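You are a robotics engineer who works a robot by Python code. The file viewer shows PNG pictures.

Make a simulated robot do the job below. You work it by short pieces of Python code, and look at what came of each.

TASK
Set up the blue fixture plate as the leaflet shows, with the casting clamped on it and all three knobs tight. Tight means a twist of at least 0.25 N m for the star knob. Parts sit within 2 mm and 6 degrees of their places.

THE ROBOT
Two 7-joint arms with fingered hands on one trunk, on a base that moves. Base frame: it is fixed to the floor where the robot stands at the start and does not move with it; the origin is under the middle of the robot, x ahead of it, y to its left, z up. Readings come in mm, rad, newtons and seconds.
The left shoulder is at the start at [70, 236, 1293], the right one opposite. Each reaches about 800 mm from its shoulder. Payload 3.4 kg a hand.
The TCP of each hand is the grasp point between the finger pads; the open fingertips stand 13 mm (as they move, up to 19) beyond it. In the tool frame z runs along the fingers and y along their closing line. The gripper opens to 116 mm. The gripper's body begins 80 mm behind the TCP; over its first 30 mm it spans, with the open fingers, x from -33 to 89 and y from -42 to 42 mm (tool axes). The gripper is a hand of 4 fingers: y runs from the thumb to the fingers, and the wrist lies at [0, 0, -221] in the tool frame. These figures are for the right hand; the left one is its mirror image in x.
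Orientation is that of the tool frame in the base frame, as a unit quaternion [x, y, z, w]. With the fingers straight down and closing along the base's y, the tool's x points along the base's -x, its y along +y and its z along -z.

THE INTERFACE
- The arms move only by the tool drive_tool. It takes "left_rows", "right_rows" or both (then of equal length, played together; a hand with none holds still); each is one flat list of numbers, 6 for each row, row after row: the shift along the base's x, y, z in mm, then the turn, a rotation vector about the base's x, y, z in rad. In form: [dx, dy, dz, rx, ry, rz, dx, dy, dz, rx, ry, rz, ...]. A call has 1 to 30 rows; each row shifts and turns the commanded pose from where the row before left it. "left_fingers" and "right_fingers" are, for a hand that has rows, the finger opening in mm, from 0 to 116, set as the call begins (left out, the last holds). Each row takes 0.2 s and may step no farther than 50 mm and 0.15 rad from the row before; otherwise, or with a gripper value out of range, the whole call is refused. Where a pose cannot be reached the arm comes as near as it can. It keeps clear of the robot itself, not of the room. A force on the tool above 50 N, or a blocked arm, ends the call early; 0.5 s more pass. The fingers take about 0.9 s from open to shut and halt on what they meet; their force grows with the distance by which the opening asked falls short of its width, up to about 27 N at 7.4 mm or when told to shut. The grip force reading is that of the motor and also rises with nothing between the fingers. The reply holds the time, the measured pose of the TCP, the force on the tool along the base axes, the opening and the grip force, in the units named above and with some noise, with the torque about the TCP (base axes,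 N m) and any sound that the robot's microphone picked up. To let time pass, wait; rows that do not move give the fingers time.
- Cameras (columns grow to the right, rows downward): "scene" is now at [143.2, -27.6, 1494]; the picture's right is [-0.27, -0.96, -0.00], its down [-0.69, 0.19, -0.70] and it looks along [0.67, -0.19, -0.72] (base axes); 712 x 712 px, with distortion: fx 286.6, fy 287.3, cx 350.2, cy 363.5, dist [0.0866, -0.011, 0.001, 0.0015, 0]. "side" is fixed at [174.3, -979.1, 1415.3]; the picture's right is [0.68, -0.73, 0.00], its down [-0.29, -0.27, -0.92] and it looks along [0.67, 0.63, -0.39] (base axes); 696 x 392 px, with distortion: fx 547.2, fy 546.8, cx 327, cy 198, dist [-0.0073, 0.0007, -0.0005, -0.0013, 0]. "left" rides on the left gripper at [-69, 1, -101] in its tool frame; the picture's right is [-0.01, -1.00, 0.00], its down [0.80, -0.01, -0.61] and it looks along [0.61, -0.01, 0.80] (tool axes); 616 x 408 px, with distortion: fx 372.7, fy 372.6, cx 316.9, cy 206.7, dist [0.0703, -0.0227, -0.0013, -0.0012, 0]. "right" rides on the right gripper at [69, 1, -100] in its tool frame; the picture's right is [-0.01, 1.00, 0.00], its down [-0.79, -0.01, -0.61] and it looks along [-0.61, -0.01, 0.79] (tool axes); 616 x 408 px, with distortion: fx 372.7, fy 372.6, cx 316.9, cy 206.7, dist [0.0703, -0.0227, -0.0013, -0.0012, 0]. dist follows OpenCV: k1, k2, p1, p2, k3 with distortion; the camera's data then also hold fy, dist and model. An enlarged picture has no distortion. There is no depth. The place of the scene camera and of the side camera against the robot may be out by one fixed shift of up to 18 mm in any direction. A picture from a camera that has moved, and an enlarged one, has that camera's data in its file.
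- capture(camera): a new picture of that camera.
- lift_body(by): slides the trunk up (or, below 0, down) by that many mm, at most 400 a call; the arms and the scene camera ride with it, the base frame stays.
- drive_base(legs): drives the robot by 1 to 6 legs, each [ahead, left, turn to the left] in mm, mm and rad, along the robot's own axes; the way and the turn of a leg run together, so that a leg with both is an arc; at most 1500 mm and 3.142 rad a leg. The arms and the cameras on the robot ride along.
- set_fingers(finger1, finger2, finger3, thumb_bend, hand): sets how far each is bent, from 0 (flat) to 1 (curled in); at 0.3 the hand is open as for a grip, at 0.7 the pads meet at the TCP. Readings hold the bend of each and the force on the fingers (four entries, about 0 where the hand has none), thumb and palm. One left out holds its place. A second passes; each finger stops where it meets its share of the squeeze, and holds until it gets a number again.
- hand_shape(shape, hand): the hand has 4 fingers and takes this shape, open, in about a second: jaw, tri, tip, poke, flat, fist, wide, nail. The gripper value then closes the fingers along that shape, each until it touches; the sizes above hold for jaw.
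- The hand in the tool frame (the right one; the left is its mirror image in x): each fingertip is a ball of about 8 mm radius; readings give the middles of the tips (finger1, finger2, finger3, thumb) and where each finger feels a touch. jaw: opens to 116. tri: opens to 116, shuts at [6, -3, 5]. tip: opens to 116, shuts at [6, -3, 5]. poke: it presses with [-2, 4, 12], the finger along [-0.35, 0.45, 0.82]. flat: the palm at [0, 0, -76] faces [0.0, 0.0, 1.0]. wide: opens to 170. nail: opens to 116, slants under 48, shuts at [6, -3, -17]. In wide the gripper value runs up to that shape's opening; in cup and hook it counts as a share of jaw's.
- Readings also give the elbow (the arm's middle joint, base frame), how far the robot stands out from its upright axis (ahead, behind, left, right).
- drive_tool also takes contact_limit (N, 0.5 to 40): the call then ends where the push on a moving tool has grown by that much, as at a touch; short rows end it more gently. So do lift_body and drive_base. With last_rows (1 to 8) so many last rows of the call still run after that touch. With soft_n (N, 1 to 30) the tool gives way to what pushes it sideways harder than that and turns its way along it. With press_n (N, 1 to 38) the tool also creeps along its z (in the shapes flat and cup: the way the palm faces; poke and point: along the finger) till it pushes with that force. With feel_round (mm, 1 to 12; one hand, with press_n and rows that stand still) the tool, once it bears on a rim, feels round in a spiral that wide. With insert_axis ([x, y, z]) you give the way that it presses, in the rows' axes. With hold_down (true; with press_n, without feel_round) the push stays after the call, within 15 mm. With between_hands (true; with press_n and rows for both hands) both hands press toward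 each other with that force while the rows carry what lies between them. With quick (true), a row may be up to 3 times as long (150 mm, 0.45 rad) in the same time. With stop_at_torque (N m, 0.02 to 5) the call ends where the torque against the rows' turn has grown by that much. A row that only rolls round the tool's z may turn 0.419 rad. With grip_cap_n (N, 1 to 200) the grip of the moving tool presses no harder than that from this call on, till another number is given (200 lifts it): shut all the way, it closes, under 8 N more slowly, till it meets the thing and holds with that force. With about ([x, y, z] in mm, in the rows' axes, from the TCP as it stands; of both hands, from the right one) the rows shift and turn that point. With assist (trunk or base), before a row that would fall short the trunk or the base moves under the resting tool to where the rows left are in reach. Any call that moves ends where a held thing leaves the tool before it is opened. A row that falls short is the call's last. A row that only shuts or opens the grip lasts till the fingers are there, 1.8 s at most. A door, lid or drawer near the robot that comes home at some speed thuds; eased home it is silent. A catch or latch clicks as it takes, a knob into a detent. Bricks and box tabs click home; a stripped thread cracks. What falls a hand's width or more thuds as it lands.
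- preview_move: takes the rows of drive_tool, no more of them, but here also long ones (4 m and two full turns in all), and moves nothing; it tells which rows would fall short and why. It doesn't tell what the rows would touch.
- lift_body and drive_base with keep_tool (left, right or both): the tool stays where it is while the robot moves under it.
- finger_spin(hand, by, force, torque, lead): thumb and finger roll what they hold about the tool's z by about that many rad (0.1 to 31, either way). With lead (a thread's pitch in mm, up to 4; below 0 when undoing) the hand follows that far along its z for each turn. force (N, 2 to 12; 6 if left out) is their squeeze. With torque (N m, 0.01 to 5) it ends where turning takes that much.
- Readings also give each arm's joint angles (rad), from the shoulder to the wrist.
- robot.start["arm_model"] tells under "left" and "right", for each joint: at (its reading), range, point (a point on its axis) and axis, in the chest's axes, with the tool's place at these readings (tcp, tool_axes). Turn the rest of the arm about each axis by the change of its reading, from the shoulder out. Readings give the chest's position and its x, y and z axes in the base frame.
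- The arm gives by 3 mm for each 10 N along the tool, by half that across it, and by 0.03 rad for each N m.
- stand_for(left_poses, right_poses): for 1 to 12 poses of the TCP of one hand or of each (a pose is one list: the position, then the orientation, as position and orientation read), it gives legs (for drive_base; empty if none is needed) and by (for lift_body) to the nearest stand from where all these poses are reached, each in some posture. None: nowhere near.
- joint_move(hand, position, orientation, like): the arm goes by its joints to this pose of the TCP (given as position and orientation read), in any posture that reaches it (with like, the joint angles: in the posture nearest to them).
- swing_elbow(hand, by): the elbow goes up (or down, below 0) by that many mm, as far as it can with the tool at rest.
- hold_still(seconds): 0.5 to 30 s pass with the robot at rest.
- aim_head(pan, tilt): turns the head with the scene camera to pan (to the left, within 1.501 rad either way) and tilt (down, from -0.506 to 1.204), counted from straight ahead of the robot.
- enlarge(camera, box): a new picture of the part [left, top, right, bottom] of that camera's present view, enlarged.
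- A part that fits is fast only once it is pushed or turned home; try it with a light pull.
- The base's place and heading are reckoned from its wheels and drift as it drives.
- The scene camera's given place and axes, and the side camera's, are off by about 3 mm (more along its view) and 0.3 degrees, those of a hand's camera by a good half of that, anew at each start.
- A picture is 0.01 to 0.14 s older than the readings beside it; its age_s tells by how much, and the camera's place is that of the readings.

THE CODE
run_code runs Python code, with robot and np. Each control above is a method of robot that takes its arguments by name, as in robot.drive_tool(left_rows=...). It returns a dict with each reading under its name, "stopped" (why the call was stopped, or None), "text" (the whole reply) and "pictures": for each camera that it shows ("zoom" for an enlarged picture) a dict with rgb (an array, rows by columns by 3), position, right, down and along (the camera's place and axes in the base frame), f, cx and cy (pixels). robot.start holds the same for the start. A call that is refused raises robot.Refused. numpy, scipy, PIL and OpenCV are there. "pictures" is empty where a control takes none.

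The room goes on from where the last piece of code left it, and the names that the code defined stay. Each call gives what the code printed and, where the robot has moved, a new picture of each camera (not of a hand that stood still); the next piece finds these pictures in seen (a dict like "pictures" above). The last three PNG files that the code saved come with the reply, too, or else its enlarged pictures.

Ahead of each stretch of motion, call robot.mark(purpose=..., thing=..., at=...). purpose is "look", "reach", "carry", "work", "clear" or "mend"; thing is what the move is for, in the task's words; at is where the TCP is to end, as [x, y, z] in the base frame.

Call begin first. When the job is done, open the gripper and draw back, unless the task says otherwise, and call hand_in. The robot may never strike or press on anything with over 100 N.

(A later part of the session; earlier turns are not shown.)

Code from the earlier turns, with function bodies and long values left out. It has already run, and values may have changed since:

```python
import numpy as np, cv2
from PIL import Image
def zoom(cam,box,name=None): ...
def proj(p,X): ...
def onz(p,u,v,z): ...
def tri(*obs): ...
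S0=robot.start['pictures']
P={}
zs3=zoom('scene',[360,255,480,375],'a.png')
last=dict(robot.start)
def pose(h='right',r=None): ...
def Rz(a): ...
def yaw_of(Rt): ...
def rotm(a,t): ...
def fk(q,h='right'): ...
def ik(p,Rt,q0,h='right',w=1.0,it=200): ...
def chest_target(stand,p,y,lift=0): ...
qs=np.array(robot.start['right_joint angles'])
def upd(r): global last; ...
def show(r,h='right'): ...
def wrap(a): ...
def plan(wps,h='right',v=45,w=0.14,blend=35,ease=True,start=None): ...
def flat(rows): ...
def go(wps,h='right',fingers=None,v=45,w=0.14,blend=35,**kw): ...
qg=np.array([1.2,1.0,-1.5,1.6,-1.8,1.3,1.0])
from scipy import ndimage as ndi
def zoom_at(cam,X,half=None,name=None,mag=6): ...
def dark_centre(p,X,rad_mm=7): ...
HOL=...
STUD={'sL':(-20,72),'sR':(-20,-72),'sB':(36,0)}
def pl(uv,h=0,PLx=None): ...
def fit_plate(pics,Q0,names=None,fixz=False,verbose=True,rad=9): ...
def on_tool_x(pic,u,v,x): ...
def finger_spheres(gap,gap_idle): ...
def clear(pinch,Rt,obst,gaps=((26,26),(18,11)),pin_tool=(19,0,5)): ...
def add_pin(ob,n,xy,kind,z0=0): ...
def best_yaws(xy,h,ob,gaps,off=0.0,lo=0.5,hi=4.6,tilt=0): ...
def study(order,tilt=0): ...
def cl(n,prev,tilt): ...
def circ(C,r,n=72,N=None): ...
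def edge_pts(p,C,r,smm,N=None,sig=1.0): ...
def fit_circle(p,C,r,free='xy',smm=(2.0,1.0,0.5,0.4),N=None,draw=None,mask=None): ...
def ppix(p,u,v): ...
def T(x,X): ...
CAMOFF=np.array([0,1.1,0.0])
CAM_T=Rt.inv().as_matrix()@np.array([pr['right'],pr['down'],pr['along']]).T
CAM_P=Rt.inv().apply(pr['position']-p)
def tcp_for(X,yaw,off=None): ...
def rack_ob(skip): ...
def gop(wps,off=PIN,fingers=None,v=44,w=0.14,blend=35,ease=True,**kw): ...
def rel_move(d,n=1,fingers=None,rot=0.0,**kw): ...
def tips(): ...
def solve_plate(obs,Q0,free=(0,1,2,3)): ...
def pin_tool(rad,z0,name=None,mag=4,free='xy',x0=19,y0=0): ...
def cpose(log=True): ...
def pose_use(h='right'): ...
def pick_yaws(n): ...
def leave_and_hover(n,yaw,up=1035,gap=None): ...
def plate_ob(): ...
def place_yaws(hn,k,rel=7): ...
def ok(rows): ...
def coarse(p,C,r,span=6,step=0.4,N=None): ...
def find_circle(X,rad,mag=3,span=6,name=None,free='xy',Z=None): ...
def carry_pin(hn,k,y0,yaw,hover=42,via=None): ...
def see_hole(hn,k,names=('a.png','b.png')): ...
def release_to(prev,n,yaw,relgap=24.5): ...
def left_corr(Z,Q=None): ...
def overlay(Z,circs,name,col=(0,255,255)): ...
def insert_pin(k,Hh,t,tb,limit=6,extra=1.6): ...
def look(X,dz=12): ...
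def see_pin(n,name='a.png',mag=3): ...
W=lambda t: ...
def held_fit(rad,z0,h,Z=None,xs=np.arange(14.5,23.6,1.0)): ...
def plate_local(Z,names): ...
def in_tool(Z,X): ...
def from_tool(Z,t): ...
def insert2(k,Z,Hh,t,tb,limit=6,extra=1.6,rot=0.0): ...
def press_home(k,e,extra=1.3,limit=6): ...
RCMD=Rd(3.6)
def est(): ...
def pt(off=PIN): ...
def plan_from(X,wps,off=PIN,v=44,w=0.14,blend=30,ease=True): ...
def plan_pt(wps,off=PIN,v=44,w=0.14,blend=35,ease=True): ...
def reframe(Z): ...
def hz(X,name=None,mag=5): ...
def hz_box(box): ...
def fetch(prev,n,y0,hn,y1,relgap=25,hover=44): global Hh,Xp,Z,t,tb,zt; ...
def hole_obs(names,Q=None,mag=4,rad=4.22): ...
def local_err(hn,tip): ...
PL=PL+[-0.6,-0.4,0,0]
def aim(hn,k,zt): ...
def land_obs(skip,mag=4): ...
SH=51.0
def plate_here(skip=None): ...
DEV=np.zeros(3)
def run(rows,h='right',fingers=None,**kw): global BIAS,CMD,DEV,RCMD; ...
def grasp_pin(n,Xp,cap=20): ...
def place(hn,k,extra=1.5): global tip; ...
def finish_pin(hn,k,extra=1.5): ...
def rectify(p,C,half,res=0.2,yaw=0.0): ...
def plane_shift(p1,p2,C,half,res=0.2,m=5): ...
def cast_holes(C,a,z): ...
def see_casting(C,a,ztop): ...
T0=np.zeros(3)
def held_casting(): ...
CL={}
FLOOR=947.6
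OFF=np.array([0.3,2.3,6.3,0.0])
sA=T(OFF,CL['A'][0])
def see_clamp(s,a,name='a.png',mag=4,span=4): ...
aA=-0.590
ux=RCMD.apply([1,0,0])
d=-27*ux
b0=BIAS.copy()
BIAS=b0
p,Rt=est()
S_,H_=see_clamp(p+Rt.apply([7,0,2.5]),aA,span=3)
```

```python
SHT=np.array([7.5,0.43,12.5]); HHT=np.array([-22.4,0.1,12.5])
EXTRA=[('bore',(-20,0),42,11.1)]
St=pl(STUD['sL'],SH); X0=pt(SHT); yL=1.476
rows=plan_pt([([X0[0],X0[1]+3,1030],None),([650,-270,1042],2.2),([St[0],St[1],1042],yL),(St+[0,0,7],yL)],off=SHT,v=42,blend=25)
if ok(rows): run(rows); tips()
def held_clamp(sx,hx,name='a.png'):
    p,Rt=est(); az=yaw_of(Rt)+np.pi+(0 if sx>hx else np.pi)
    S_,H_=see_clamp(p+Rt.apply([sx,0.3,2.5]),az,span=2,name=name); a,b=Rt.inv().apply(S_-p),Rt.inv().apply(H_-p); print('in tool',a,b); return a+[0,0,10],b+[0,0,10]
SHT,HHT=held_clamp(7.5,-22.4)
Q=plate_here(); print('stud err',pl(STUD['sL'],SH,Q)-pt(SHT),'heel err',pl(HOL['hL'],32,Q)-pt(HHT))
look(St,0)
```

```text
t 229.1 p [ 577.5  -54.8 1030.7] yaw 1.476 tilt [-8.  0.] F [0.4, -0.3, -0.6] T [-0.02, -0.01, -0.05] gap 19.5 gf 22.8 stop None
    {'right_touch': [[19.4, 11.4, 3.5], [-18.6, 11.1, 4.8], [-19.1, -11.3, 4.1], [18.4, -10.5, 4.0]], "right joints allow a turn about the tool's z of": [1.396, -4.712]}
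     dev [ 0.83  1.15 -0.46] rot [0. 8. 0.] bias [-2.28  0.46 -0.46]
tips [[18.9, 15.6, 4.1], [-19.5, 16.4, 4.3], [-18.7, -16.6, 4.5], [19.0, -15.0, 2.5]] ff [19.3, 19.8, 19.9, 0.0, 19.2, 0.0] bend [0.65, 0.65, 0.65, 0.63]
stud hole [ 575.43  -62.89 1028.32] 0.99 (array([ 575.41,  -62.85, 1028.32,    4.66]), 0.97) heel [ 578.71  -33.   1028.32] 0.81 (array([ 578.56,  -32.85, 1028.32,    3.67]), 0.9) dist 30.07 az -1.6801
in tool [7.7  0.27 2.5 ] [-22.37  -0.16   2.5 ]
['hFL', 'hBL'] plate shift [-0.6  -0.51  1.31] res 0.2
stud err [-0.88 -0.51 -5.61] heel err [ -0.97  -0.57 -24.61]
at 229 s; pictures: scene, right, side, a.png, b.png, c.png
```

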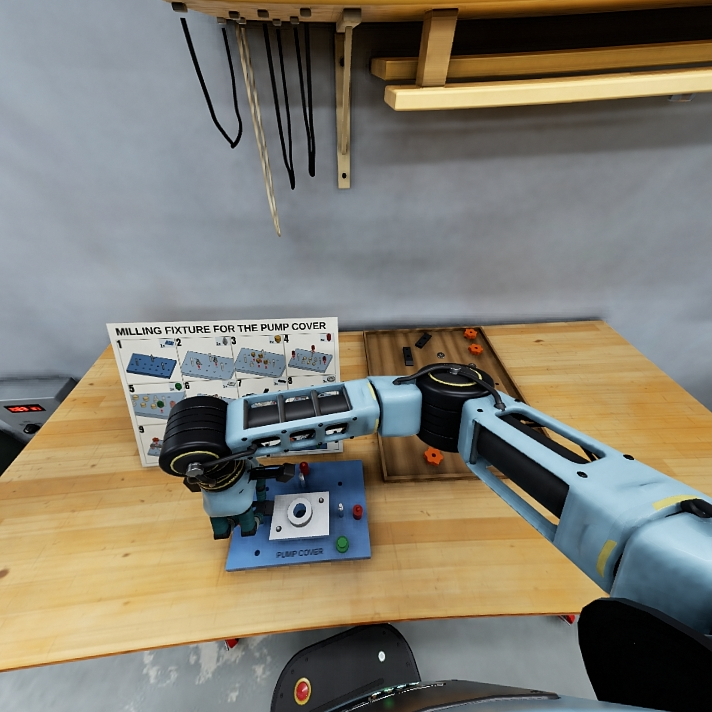

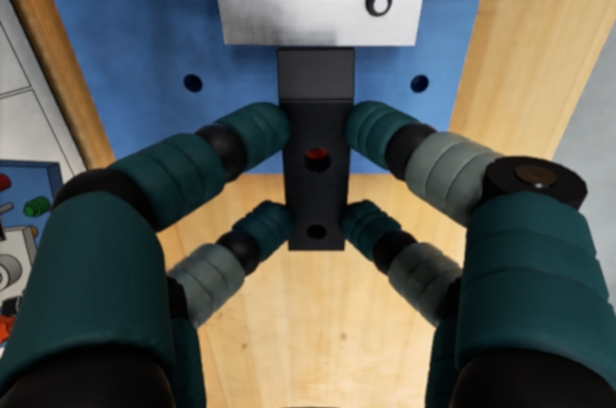

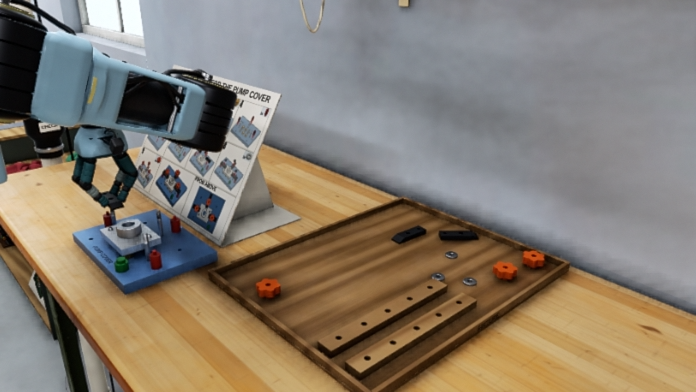

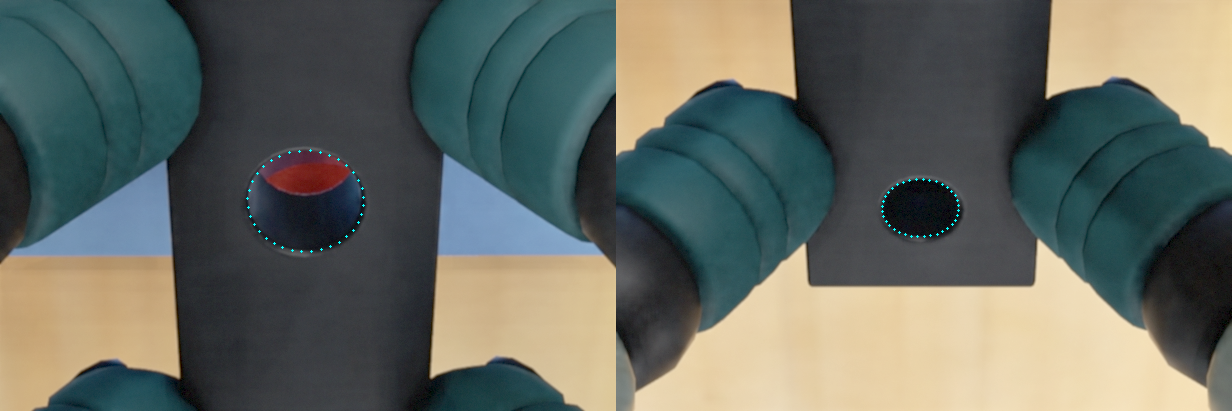

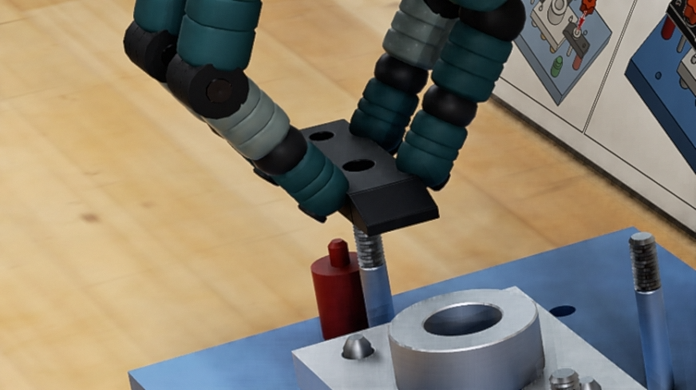

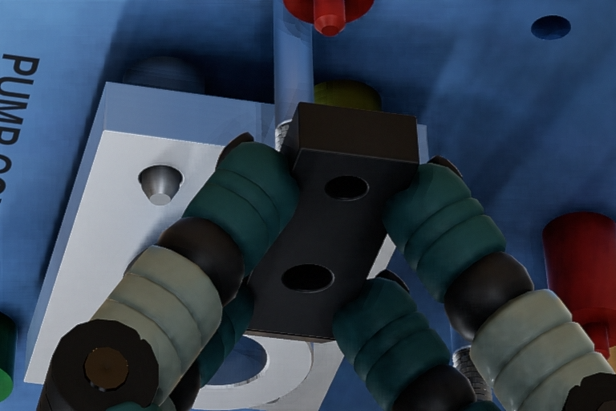

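```python
def rot_dev():
    Rp=pose()[1]; Rc=cpose(False)[1]
    return ((Rp*RCMD.inv()).as_rotvec()+(Rc*RCMD.inv()).as_rotvec())/2
def reframe(Z):
    Z=dict(Z); p,Rt=est(); M=Rt.as_matrix()@CAM_T
    Z['position']=p+Rt.apply(CAM_P+CAMOFF); Z['right'],Z['down'],Z['along']=M.T; Z['Rt']=Rt; Z['tcp']=p; return Z
def stud_err(sn,off,Q=None):
    Q=plate_here() if Q is None else Q
    if Q is None: return None
    e=pl(STUD[sn],SH,Q)-pt(off); rv=0.7*rot_dev()
    e[:2]+=np.cross(rv,[0,0,-40])[:2]
    print('stud err',e,'rot dev',(rv*1000).round()); return e
e=stud_err('sL',SHT,Q)
robot.mark(purpose='work',thing='thread the first clamp over stud and heel post',at=[577,-55,997])
lat=e[:2]+0.5*DEV[:2]; dz=e[2]-27-1.0
rows=[[lat[0],lat[1],-1.5,0,0,0],[0,0,-2,0,0,0]]+[[0,0,(dz+3.5)/9,0,0,0]]*9
b0=BIAS.copy(); r=run(rows,contact_limit=5); tips(); BIAS=b0
Q=plate_here(); print('bottom over plate',pt(SHT)-pl(STUD['sL'],0,Q)); look(St,-20)
```

```text
stud err [-1.11 -0.55 -5.61] rot dev [-1.  6.  0.]
t 231.9 p [576.3 -54.9 998.6] yaw 1.479 tilt [-7. -1.] F [-0.5, -1.8, -0.8] T [-0.01, 0.02, -0.02] gap 19.6 gf 22.1 stop None
    {'right_touch': [[19.1, 10.3, 4.1], [-19.1, 10.2, 4.3], [-19.0, -11.7, 3.6], [18.0, -11.3, 3.4]], "right joints allow a turn about the tool's z of": [1.571, -4.712]}
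     dev [-0.2   0.25  1.06] rot [-1.  7.  3.] bias [-2.32  0.5  -0.27]
tips [[18.9, 15.6, 4.1], [-19.5, 16.4, 4.3], [-18.7, -16.6, 4.5], [19.5, -16.5, 3.7]] ff [19.8, 19.8, 20.4, 0.1, 19.4, 0.0] bend [0.65, 0.65, 0.65, 0.63]
['hFL', 'hBL', 'sL'] plate shift [ 0.02 -0.25 -0.31] res 0.35
bottom over plate [-0.43  0.27 24.62]
at 232 s; pictures: scene, right, side, b.png, c.png
```

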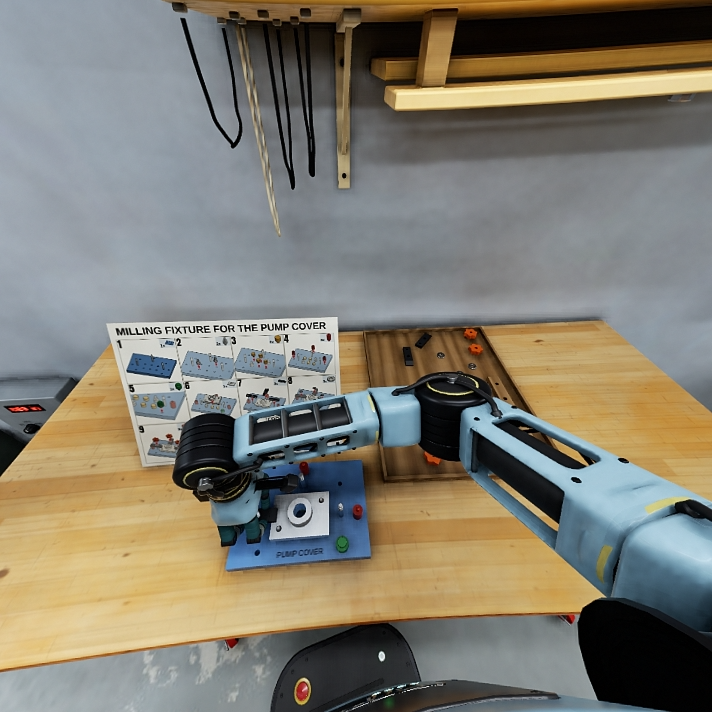

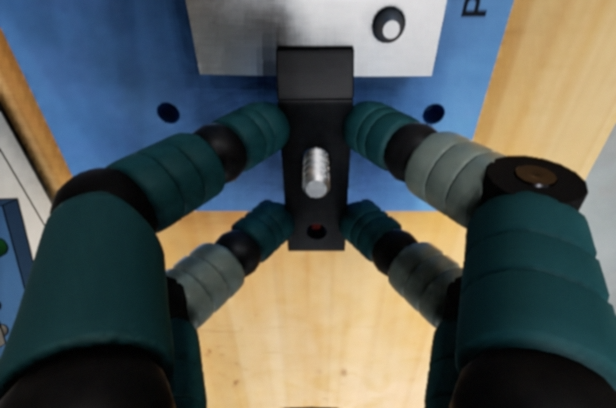

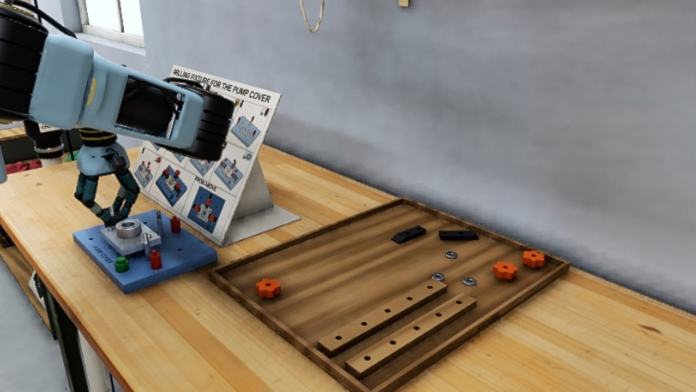

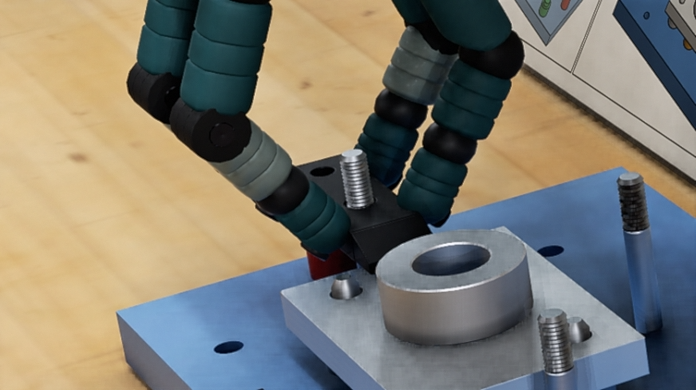

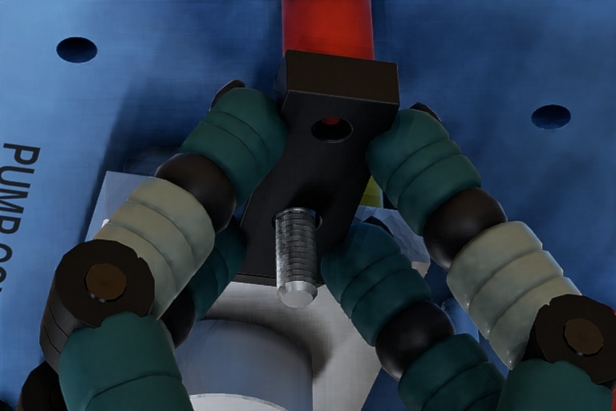

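```python
tg2={'clC':(1012,-532,960),'clCup':(1012,-532,1010),'knC':(1010,-681,962),'knCup':(1010,-681,1010),'w1':(944,-562,955),'sL':(577,-55,1000),'sLup':(577,-55,1050),'sR':(560,-206,1000),'sRup':(560,-206,1055),'sB':(624,-140,1000),'mid':(660,-290,1055),'mid2':(760,-420,1040)}
def sw(stand,p,lift):
    c,_=chest_target(stand,p,0,lift); w=c+[0,0,221]; return np.linalg.norm(w-[67.4,-234,0]),c
for q4 in (0.035,0.5,0.7,2.3,2.4,2.51):
    q=qs.copy(); q[3]=q4; x,Rm,pts,ax=fk(q); print(q4,np.linalg.norm(pts[5]-pts[1]).round(),end='; ')
res=[]
for x in range(260,400,10):
  for y in range(-400,-200,10):
    for h in np.arange(-0.1,0.7,0.05):
      for lift in (0,20,47,80):
        st=(x,y,h); D={n:sw(st,p,lift) for n,p in tg2.items()}
        dmax=max(v[0] for v in D.values()); dmin=min(v[0] for v in D.values())
        cx=D['sRup'][1][0]; ly=D['sL'][1]
        az=np.arctan2(ly[1]+234,ly[0]-67)
        ka=sw(st,(643,-418,1000),135)[0]; ka0=sw(st,(643,-418,1000),lift)[0]
        m=min(590-dmax,dmin-310,(cx-235),(0.95-az)*300,ka-300)
        res.append((round(m,1),st,lift,round(dmax),round(dmin),round(cx),round(az,2),round(ka),round(ka0)))
res.sort(reverse=True)
for x in res[:12]: print(x)
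```

```text
0.035 578.0; 0.5 573.0; 0.7 562.0; 2.3 289.0; 2.4 264.0; 2.51 235.0; (np.float64(18.7), (290, -400, np.float64(0.5000000000000001)), 0, 571, 341, 334, np.float64(0.85), 320, 254)
(np.float64(15.7), (280, -400, np.float64(0.55)), 0, 574, 338, 344, np.float64(0.79), 316, 249)
(np.float64(15.2), (300, -390, np.float64(0.45000000000000007)), 0, 571, 339, 318, np.float64(0.9), 318, 252)
(np.float64(15.1), (300, -390, np.float64(0.45000000000000007)), 20, 575, 342, 318, np.float64(0.9), 318, 258)
(np.float64(14.6), (290, -390, np.float64(0.5000000000000001)), 0, 573, 336, 329, np.float64(0.84), 315, 247)
(np.float64(14.5), (290, -400, np.float64(0.5000000000000001)), 20, 576, 343, 334, np.float64(0.85), 320, 260)
(np.float64(14.0), (300, -400, np.float64(0.45000000000000007)), 20, 573, 346, 322, np.float64(0.9), 323, 264)
(np.float64(14.0), (300, -400, np.float64(0.45000000000000007)), 0, 569, 344, 322, np.float64(0.9), 323, 258)
(np.float64(13.9), (300, -400, np.float64(0.5000000000000001)), 47, 573, 340, 325, np.float64(0.87), 314, 264)
(np.float64(13.9), (300, -400, np.float64(0.5000000000000001)), 20, 566, 335, 325, np.float64(0.87), 314, 253)
(np.float64(13.9), (300, -400, np.float64(0.5000000000000001)), 0, 562, 332, 325, np.float64(0.87), 314, 246)
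(np.float64(13.3), (300, -380, np.float64(0.45000000000000007)), 0, 573, 335, 314, np.float64(0.9), 313, 246)
at 232 s; pictures: none, as the robot has not moved
```

```python
res=[]
for x in range(280,400,10):
  for y in range(-460,-280,10):
    for h in np.arange(0.3,0.9,0.05):
      for lift in (0,20,47):
        st=(x,y,round(float(h),2)); D={n:sw(st,p,lift) for n,p in tg2.items()}
        dmax=max(v[0] for v in D.values()); dmin=min(v[0] for v in D.values())
        cx=D['sRup'][1][0]; ly=D['sL'][1]
        az=np.arctan2(ly[1]+234,ly[0]-67)
        ka=sw(st,(643,-418,985),135)[0]
        m=min(565-dmax,dmin-300,(cx-255),(0.92-az)*300,ka-290)
        res.append((round(float(m),1),st,lift,round(dmax),round(dmin),round(cx),round(float(az),2),round(ka)))
res.sort(reverse=True)
for x in res[:8]: print(x)
st,lift=res[0][1],res[0][2]
for n,p in list(tg2.items())+[('knA',(643,-418,962))]:
    q,e_,m,el=ik(*chest_target(st,p,2.5,135 if n=='knA' else lift),qg); print(n,chest_target(st,p,2.5,lift)[0].round(),q,round(e_,1),round(m,2),el.round())
```

```text
(19.5, (310, -420, 0.55), 0, 545, 322, 329, 0.85, 320)
(18.5, (300, -420, 0.6), 0, 545, 318, 339, 0.8, 316)
(18.5, (290, -450, 0.7), 0, 546, 320, 367, 0.71, 320)
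(18.3, (300, -430, 0.6), 0, 547, 324, 345, 0.8, 322)
(18.2, (280, -460, 0.75), 0, 547, 322, 382, 0.65, 321)
(17.9, (310, -420, 0.6), 47, 547, 318, 331, 0.82, 312)
(17.8, (290, -430, 0.65), 0, 547, 321, 354, 0.74, 318)
(17.5, (290, -440, 0.65), 0, 548, 326, 360, 0.75, 323)
clC [ 544. -460. -334.] [ 1.31  0.93 -1.51  0.95 -1.61  1.35 -0.36] 0.0 0.65 [ 247. -437.  -46.]
clCup [ 544. -460. -284.] [ 1.43  0.98 -1.56  1.03 -1.58  1.44 -0.33] 0.0 0.56 [ 242. -445.  -23.]
knC [ 464. -586. -332.] [ 1.2   1.19 -1.41  0.93 -1.57  1.34 -0.66] 0.0 0.67 [ 188. -478.  -41.]
knCup [ 464. -586. -284.] [ 1.32  1.24 -1.44  1.   -1.58  1.44 -0.63] 0.0 0.56 [ 180. -484.  -23.]
w1 [ 470. -450. -338.] [ 1.16  1.23 -1.41  1.44 -1.67  1.33 -0.17] 0.0 0.68 [ 177. -483.  -41.]
sL [ 422.  174. -294.] [ 1.44 -0.38 -1.68  0.89 -1.62  1.45  0.9 ] 0.0 0.02 [ 308. -106.  -33.]
sLup [ 422.  174. -244.] [ 1.58 -0.37 -1.68  0.93 -1.49  1.49  0.92] 0.0 0.04 [ 312. -109.    1.]
sR [ 329.   54. -294.] [ 1.58  0.13 -1.8   1.84 -1.62  1.34  1.33] 0.0 0.53 [ 342. -242.   -3.]
sRup [ 329.   54. -238.] [ 1.75  0.14 -1.77  1.87 -1.45  1.35  1.32] 0.0 0.54 [ 339. -244.   44.]
sB [ 418.   77. -294.] [ 1.53  0.02 -1.75  1.43 -1.58  1.38  1.03] 0.0 0.43 [ 341. -212.  -15.]
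mid [ 370.  -70. -238.] [ 1.7   0.6  -1.76  2.07 -1.53  1.42  1.08] 0.0 0.44 [ 308. -365.   28.]
mid2 [ 387. -233. -254.] [ 1.48  1.16 -1.59  2.17 -1.65  1.51  0.63] 0.0 0.35 [ 202. -474.  -11.]
knA [ 289. -170. -332.] [ 0.82  0.93 -1.66  2.1  -2.35  1.24  0.95] 0.0 0.41 [ 201. -437. -128.]
at 232 s; pictures: none, as the robot has not moved
```

```python
for st in [(300,-410,0.65),(295,-425,0.7),(305,-405,0.62),(300,-420,0.72),(300,-400,0.7)]:
    out=[]
    for n,p in list(tg2.items())+[('knA',(643,-418,962)),('knAup',(643,-418,1000))]:
        lf=138 if n.startswith('knA') else 47
        q,e_,m,el=ik(*chest_target(st,p,2.5,lf),qg); out.append('%s %.2f/%.2f%s'%(n,m,q[3],'' if e_<1 else ' X'))
    print(st,' | '.join(out))
```

```text
(300, -410, 0.65) clC 0.75/0.92 | clCup 0.66/1.03 | knC 0.77/0.81 | knCup 0.68/0.93 | w1 0.82/1.39 | sL 0.23/1.07 | sLup 0.25/1.14 | sR 0.60/1.92 | sRup 0.53/1.98 | sB 0.60/1.53 | mid 0.35/2.16 | mid2 0.30/2.21 | knA 0.35/2.16 | knAup 0.23/2.28
(295, -425, 0.7) clC 0.76/0.93 | clCup 0.66/1.05 | knC 0.80/0.84 | knCup 0.70/0.96 | w1 0.83/1.41 | sL 0.25/1.03 | sLup 0.27/1.11 | sR 0.62/1.90 | sRup 0.56/1.96 | sB 0.63/1.51 | mid 0.37/2.15 | mid2 0.30/2.21 | knA 0.36/2.16 | knAup 0.24/2.27
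(305, -405, 0.62) clC 0.75/0.92 | clCup 0.65/1.03 | knC 0.78/0.81 | knCup 0.68/0.94 | w1 0.81/1.40 | sL 0.19/1.07 | sLup 0.21/1.14 | sR 0.60/1.91 | sRup 0.54/1.98 | sB 0.57/1.53 | mid 0.35/2.16 | mid2 0.30/2.21 | knA 0.35/2.16 | knAup 0.24/2.28
(300, -420, 0.72) clC 0.77/1.01 | clCup 0.67/1.11 | knC 0.82/0.90 | knCup 0.72/1.01 | w1 0.86/1.45 | sL 0.30/1.12 | sLup 0.32/1.18 | sR 0.57/1.94 | sRup 0.51/2.00 | sB 0.67/1.57 | mid 0.32/2.20 | mid2 0.26/2.25 | knA 0.32/2.19 | knAup 0.21/2.31
(300, -400, 0.7) clC 0.77/0.99 | clCup 0.67/1.09 | knC 0.79/0.83 | knCup 0.71/0.95 | w1 0.86/1.43 | sL 0.35/1.23 | sLup 0.36/1.29 | sR 0.51/2.01 | sRup 0.44/2.07 | sB 0.67/1.64 | mid 0.27/2.24 | mid2 0.24/2.27 | knA 0.30/2.21 | knAup 0.18/2.33
at 232 s; pictures: none, as the robot has not moved
```

```python
robot.mark(purpose='clear',thing='first clamp',at=[576,-55,1075])
run([[0,0,0,0,0,0],[0,0,8,0,0,0],[0,0,20,0,0,0],[0,0,32,0,0,0],[0,0,17,0,0,0]],fingers=30)
zoom_at('left',pl((-20,40),20),name='c.png',mag=4)
x0,y0,h0=last['robot x, y, heading']; th=0.69-h0
d=Rz(-(h0+th/2)).apply([298-x0,-412-y0,0])/np.sinc(th/2/np.pi); print(d,th)
robot.mark(purpose='reach',thing='second clamp at the back of the tray',at=[955,-465,960])
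r=show(robot.drive_base(legs=[[float(d[0]),float(d[1]),float(th)]])); print(r['robot x, y, heading'],r['left_position'])
p,Rp=pose(); c,Rc=cpose(False); BIAS=np.array([-1.0,0,-0.4]); CMD=(p+c)/2-BIAS; RCMD=Rz(r['robot x, y, heading'][2]-h0)*RCMD; DEV=np.zeros(3); print(yaw_of(RCMD),yaw_of(Rp),yaw_of(Rc))
```

```text
t 234.1 p [ 575.9  -54.4 1075.3] yaw 1.479 tilt [-6.  0.] F [-0.6, -0.9, 0.6] T [-0.01, 0.03, 0.04] gap 29.4 gf 0.1 stop None
    {"right joints allow a turn about the tool's z of": [1.396, -4.712]}
     dev [0.05 0.94 0.55] rot [0. 6. 3.] bias [-2.27  0.63 -0.36]
[ -30.45 -239.      0.  ] 0.587
t 236.6 p [ 502.  -110.  1075.6] yaw 2.090 tilt [-8. -2.] F [-0.7, -0.3, -0.8] T [-0.04, 0.0, -0.04] gap 29.4 gf 0.0 stop None
[299.4, -413.0, 0.717] [287.2, 110.2, 1160.9]
2.09 2.08991503521269 2.0932826503546345
at 237 s; pictures: scene, right, left, side, c.png
```

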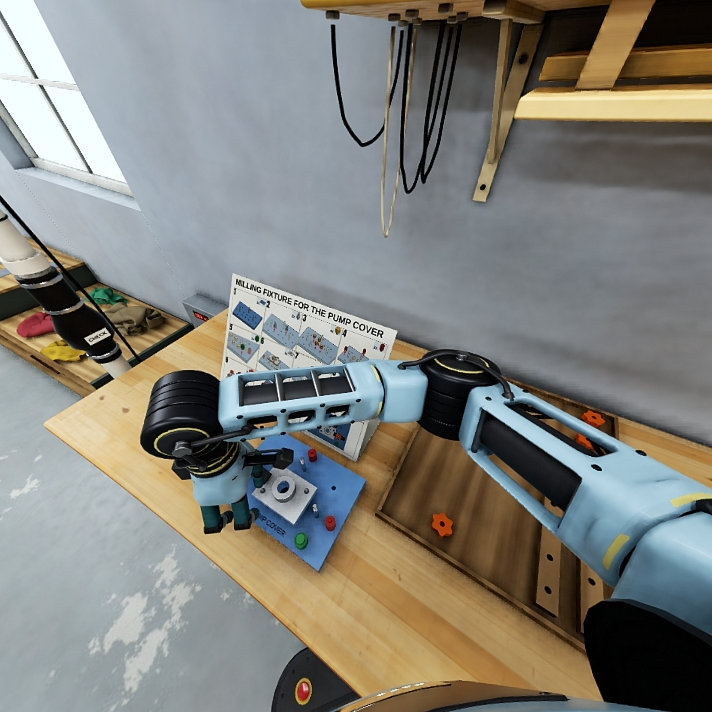

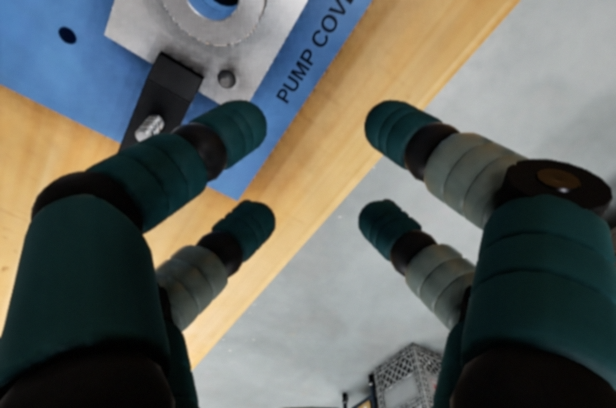

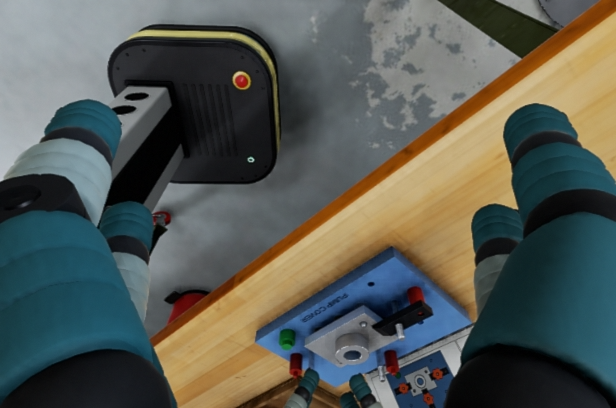

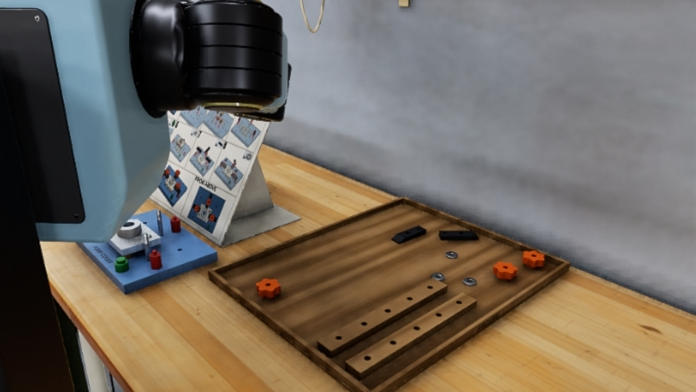

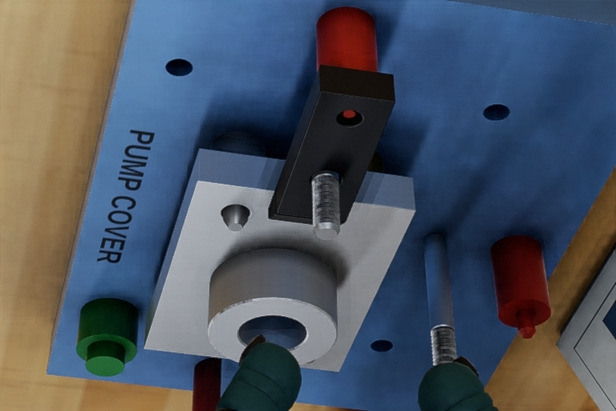

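```python
PL1=PL.copy()
ims=[];obs=[]
for n,uv,h,rad in [('hBL',HOL['hBL'],0,4.22),('sL',STUD['sL'],SH,3.0),('f1top',HOL['f1'],30,2.2),('bore',(-20,0),42,11.1)]:
    C,q,Z,im=find_circle(pl(uv,h),rad,mag=3,span=9); print(n,C-pl(uv,h),q); ims.append(cv2.resize(im,(308,204)))
    if q>0.7: obs.append((Z,n,proj(Z,C)[0],h,uv))
A=zoom_at('scene',pl((-10,-40)),mag=5); im=A['rgb'].copy(); SO=[]
for n,uv,h,rad in [('hBR',HOL['hBR'],0,4.22),('bore',(-20,0),42,11.1),('green',HOL['hFR'],20,7),('hR',HOL['hR'],24,9),('hB',HOL['hB'],24,9)]:
    f=fit_circle(A,coarse(A,pl(uv,h)-[0,0,4],rad,10),rad,'xy',smm=(1,0.6),draw=im); print(n,f[0][:3]-pl(uv,h),f[1]); SO.append((uv,h,f[0][:3]))
Image.fromarray(im).save('b.png'); Image.fromarray(np.hstack(ims)).save('a.png')
zoom('scene',[520,380,640,500],'c.png')
```

```text
hBL [-8.26  8.08  0.  ] 1.0
sL [-8.15  6.66  0.  ] 0.67
f1top [-7.22 -0.84  0.  ] 0.72
bore [-7.75  5.64  0.  ] 0.36
hBR [-2.77  4.65 -4.  ] 1.0
bore [-5.6   2.93 -4.  ] 0.97
green [-3.8   2.07 -4.  ] 1.0
hR [-3.04  3.11 -4.  ] 0.96
hB [-4.72  5.26 -4.  ] 1.0
at 237 s; pictures: b.png, a.png, c.png
```

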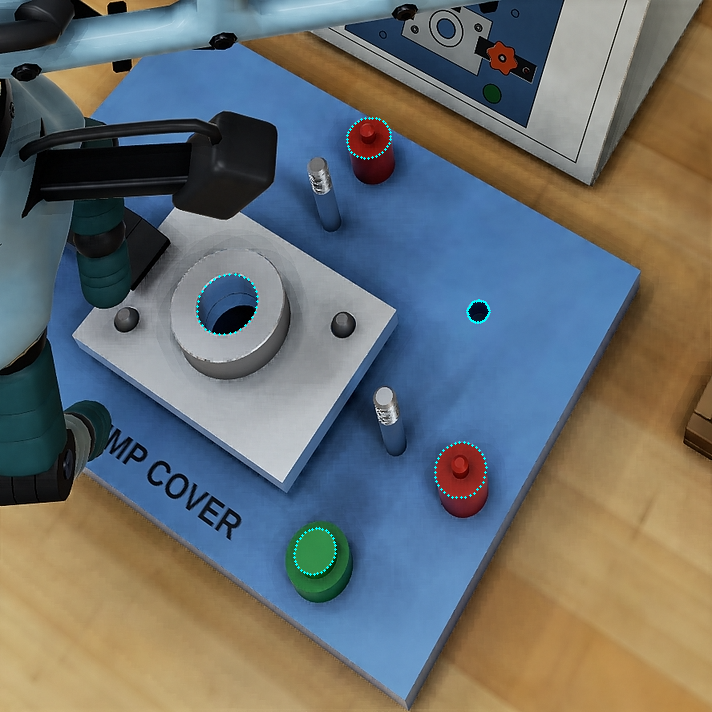

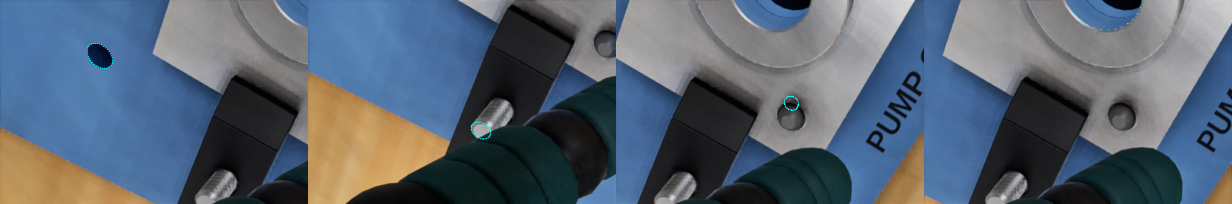

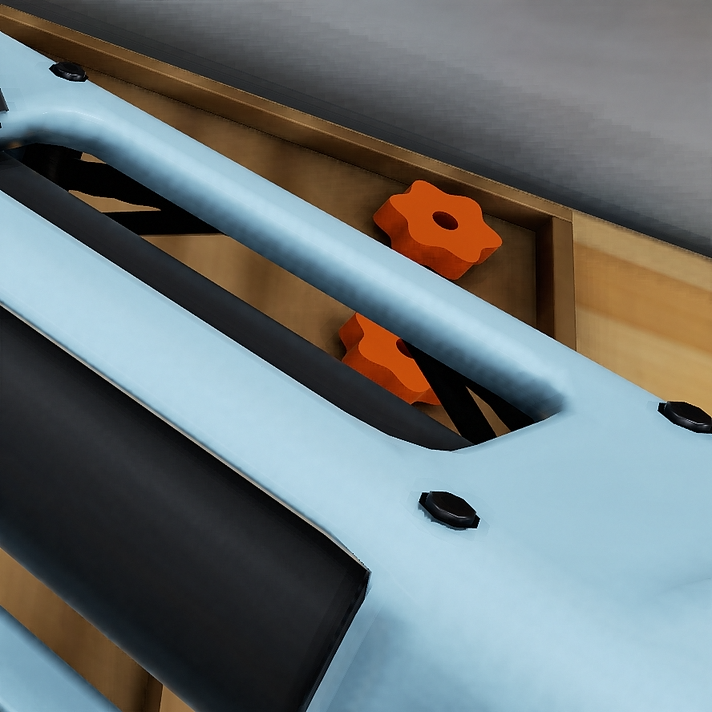

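```python
th2=PL1[3]+0.026
c1=pl(HOL['hBL'],0,PL1)+[-8.26,8.08,0]-Rz(th2).apply([*HOL['hBL'],0]); c2=pl(STUD['sL'],0,PL1)+[-8.15,6.66,0]-Rz(th2).apply([*STUD['sL'],0]); print(c1,c2)
PL=np.r_[(c1+c2)/2,th2]
def W2(X):  # first-stand frame -> now
    return Rz(0.026).apply(np.array(X)-PL1[:3])+PL[:3]
def W02(X): return W2(T(OFF,X)+[0.3,0.5,0])
print('knobC',W02(P['knobC']),'scene',onz(zoom('scene',[520,380,640,500]),446,219,962.5))
sB_=W02(CL['B'][0]); aB=2.9725+0.026; sC_=W02(CL['C'][0]); aC=-0.8122+0.026; print(sB_,sC_)
for nm,s,a in (('B',sB_,aB),('C',sC_,aC)):
    for lab,y in (('cam at nose',(a+np.pi)%(2*np.pi)),('cam at heel',a%(2*np.pi))):
        q,e_,m,el=ik(*chest_target((299.4,-413,0.717),np.r_[s[:2],960],y,47),qg); print(nm,lab,round(y,2),q,round(e_,1),round(m,2))
for sn,a in (('sR',PL[3]+np.pi/2),('sB',PL[3]+np.pi)):
    for lab,y in (('cam at nose',(a+np.pi)%(2*np.pi)),('cam at heel',a%(2*np.pi))):
        q,e_,m,el=ik(*chest_target((299.4,-413,0.717),pl(STUD[sn],40),y,47),qg); print(sn,lab,round(y,2),q,round(e_,1),round(m,2))
```

```text
[ 580.92 -129.64  960.4 ] [ 581.16 -129.6   960.4 ]
knobC [1018.02 -662.45  967.2 ] scene [1019.93 -667.73  962.5 ]
[ 952.7  -447.06  957.68] [1022.46 -518.86  957.54]
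B cam at nose 6.14 [ 1.    1.16 -1.31  1.34 -1.73  1.27  2.6 ] 0.0 0.4
B cam at heel 3.0 [ 1.07  1.17 -1.41  1.34 -1.69  1.24 -0.54] 0.0 0.76
C cam at nose 2.36 [ 1.1   1.09 -1.4   0.9  -1.58  1.25 -0.28] 0.0 0.76
C cam at heel 5.5 [ 1.09  1.09 -1.38  0.9  -1.59  1.25  2.86] 0.0 0.14
sR cam at nose 4.63 [ 1.44  0.34 -1.83  1.95 -1.8   1.34 -0.7 ] 0.0 0.57
sR cam at heel 1.49 [ 1.33  0.36 -1.74  1.95 -1.87  1.42  2.42] 0.0 0.57
sB cam at nose 6.2 [ 0.57 -0.03 -0.77  1.57 -2.74  1.99  3.  ] 0.0 0.0
sB cam at heel 3.06 [ 1.42  0.26 -1.77  1.57 -1.72  1.34  0.58] 0.0 0.66
at 237 s; pictures: 888_zoom.png
```

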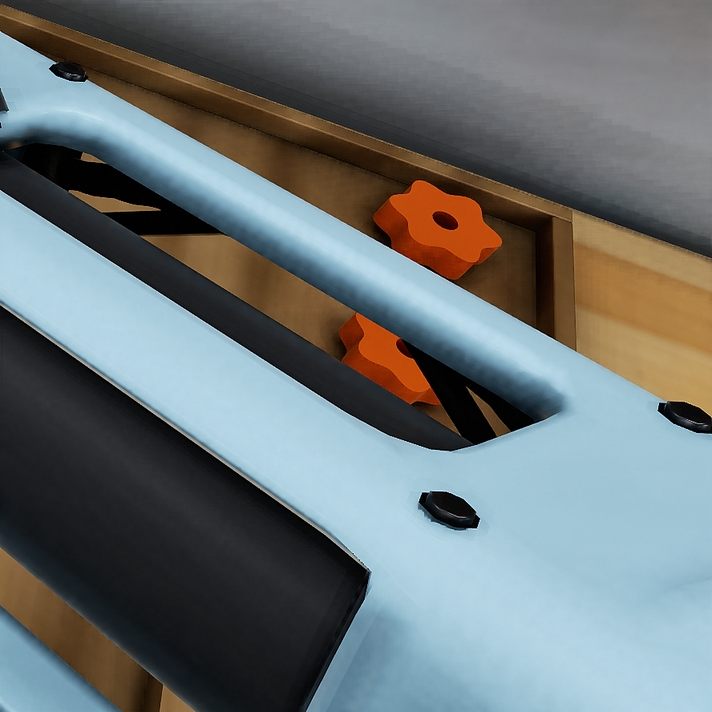

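```python
Xw,e_=tri((S0['scene'],353,136),(S0['side'],404,7)); print('bracket foot',Xw,e_,W02(Xw))
n0=Rz(-0.108).apply([1,0,0])
for nm,X in [('bracket',Xw),('tray back-left outer',onz(zs3,47,110,951.4)),('tray back-right outer',onz(zs3,618,64,951.4)),('table back',onz(S0['scene'],560,257,935)),('table back 2',onz(S0['side'],660,305,935)),('knobC',P['knobC']),('clampC',CL['C'][0]),('clampB',CL['B'][0])]: print(nm,X,'depth',X@n0)
print(onz(S0['right'],330,315,935))
```

```text
bracket foot [1123.62 -308.61 1338.93] [3.0, 3.0] [1122.08 -284.82 1345.23]
bracket [1123.62 -308.61 1338.93] depth 1150.3431278559403
tray back-left outer [1090.13 -359.05  951.4 ] depth 1122.4840580933746
tray back-right outer [1046.22 -738.34  951.4 ] depth 1119.7130619605844
table back [ 1012.94 -1132.14   935.  ] depth 1129.0679044043657
table back 2 [1037.29 -875.76  935.  ] depth 1125.6495320009365
knobC [1009.78 -683.41  960.9 ] depth 1077.5580971432707
clampC [1017.95 -539.99  951.24] depth 1070.229152672149
clampB [ 950.09 -466.39  951.38] depth 994.8238378897923
[ 812.84 -351.57  935.  ]
at 237 s; pictures: none, as the robot has not moved
```

```python
sc=robot.capture(camera='scene')['pictures']['scene']; sd=robot.capture(camera='side')['pictures']['side']
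def to0(p):  # picture in the present frame -> start frame of the fixed cameras
    p=dict(p); Rr=Rz(-0.026); p['position']=Rr.apply(np.array(p['position'])+[-1.4,3.5,0]-PL[:3])+PL1[:3]-[-0.6,1.0,0]
    for k in ('right','down','along'): p[k]=Rr.apply(p[k])
    return p
sc0=to0(sc); t0=Rz(-0.108).apply([0,1,0])
def wall_img(p,D,ys=(-750,-380),zs=(990,1300)):
    a,b=np.meshgrid(np.arange(*ys,2.),np.arange(*zs,2.)); X=D*n0+a.ravel()[:,None]*t0+b.ravel()[:,None]*[0,0,1]
    uv=proj(p,X).astype(np.float32); g=cv2.remap(p['rgb'].astype(np.float32).mean(2),uv[:,0].reshape(a.shape),uv[:,1].reshape(a.shape),cv2.INTER_LINEAR,borderMode=cv2.BORDER_REPLICATE)
    g=np.log(g+5); g=ndi.gaussian_filter(g,2)-ndi.gaussian_filter(g,12); return (g-g.mean())/g.std()
for D in range(1110,1230,10):
    print(D,round(float((wall_img(S0['scene'],D,(-600,-250),(1030,1290))*wall_img(sd,D,(-600,-250),(1030,1290))).mean()),3),round(float((wall_img(S0['scene'],D,(-600,-250),(1100,1320))*wall_img(sc0,D,(-600,-250),(1100,1320))).mean()),3))
X,e_=tri((S0['scene'],353,124),(sc0,483,187)); print(X,e_,X@n0)
zoom('side',[350,0,466,65],'a.png'); zoom('scene',[430,120,550,240],'b.png')
```

```text
1110 0.459 0.015
1120 0.451 0.043
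1130 0.427 0.082
1140 0.399 0.105
1150 0.364 0.123
1160 0.294 0.137
1170 0.198 0.152
1180 0.112 0.153
1190 0.074 0.144
1200 0.081 0.138
1210 0.09 0.137
1220 0.089 0.133
[1115.47 -305.97 1367.37] [0.5, 0.5] 1141.9553905122684
at 237 s; pictures: a.png, b.png
```

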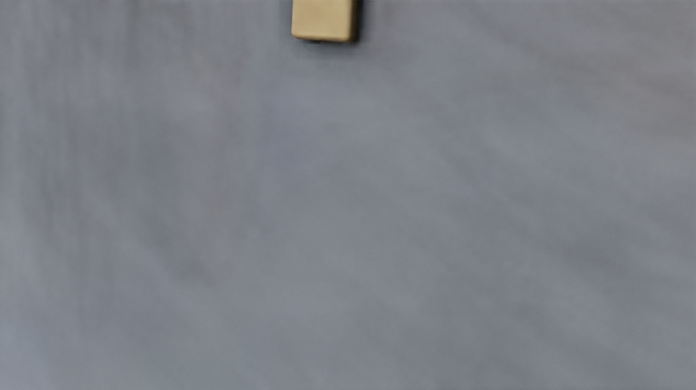

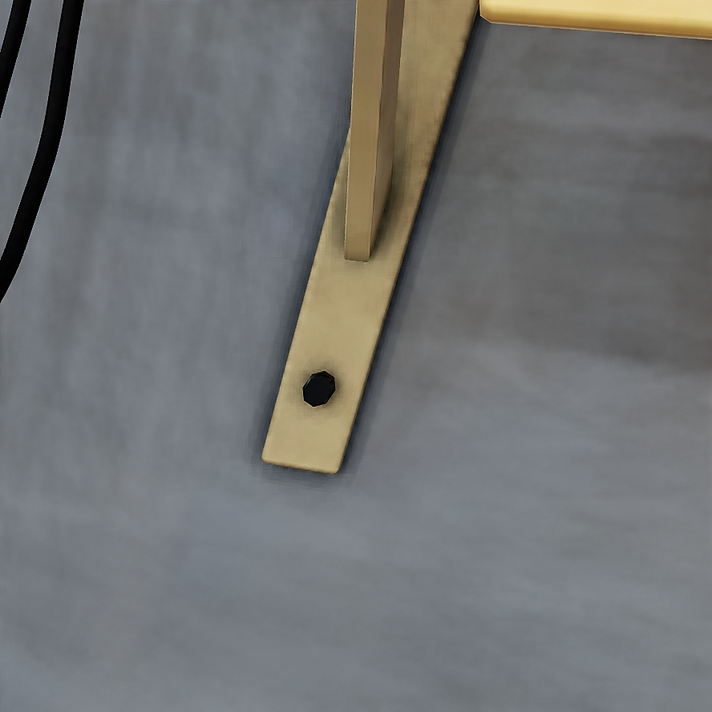

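```python
VIA=np.array([685,-300,1045.])
GB=sB_-Rz(aB).apply([7.5,0,0])
rows=plan_pt([([575,-185,1066],2.3),(VIA,2.55),([GB[0]-15,GB[1]+10,1020],aB),([GB[0],GB[1],FLOOR+40],aB)],off=T0,blend=45)
if ok(rows):
    r=run(rows,fingers=30); print(r['right_joint angles'])
    S_,H_=see_clamp(np.r_[sB_[:2],FLOOR+10],aB,span=6)
```

```text
t 241.0 p [ 961.1 -445.8  988.6] yaw 2.999 tilt [-1. -8.] F [0.0, 0.2, 0.0] T [0.04, 0.03, 0.03] gap 29.4 gf 0.0 stop None
    {"right joints allow a turn about the tool's z of": [3.491, -2.443]}
     dev [0.95 1.4  0.23] rot [-8.  1.  1.] bias [-0.83  0.25 -0.36]
[1.08, 1.21, -1.335, 1.382, -1.7, 1.325, -0.541]
stud hole [ 952.73 -447.93  957.6 ] 1.0 (array([ 952.71, -447.93,  957.6 ,    4.65]), 1.0) heel [ 982.11 -452.32  957.6 ] 0.69 (array([ 981.97, -452.31,  957.6 ,    3.66]), 1.0) dist 29.71 az 2.9934
at 241 s; pictures: scene, right, side, a.png
```

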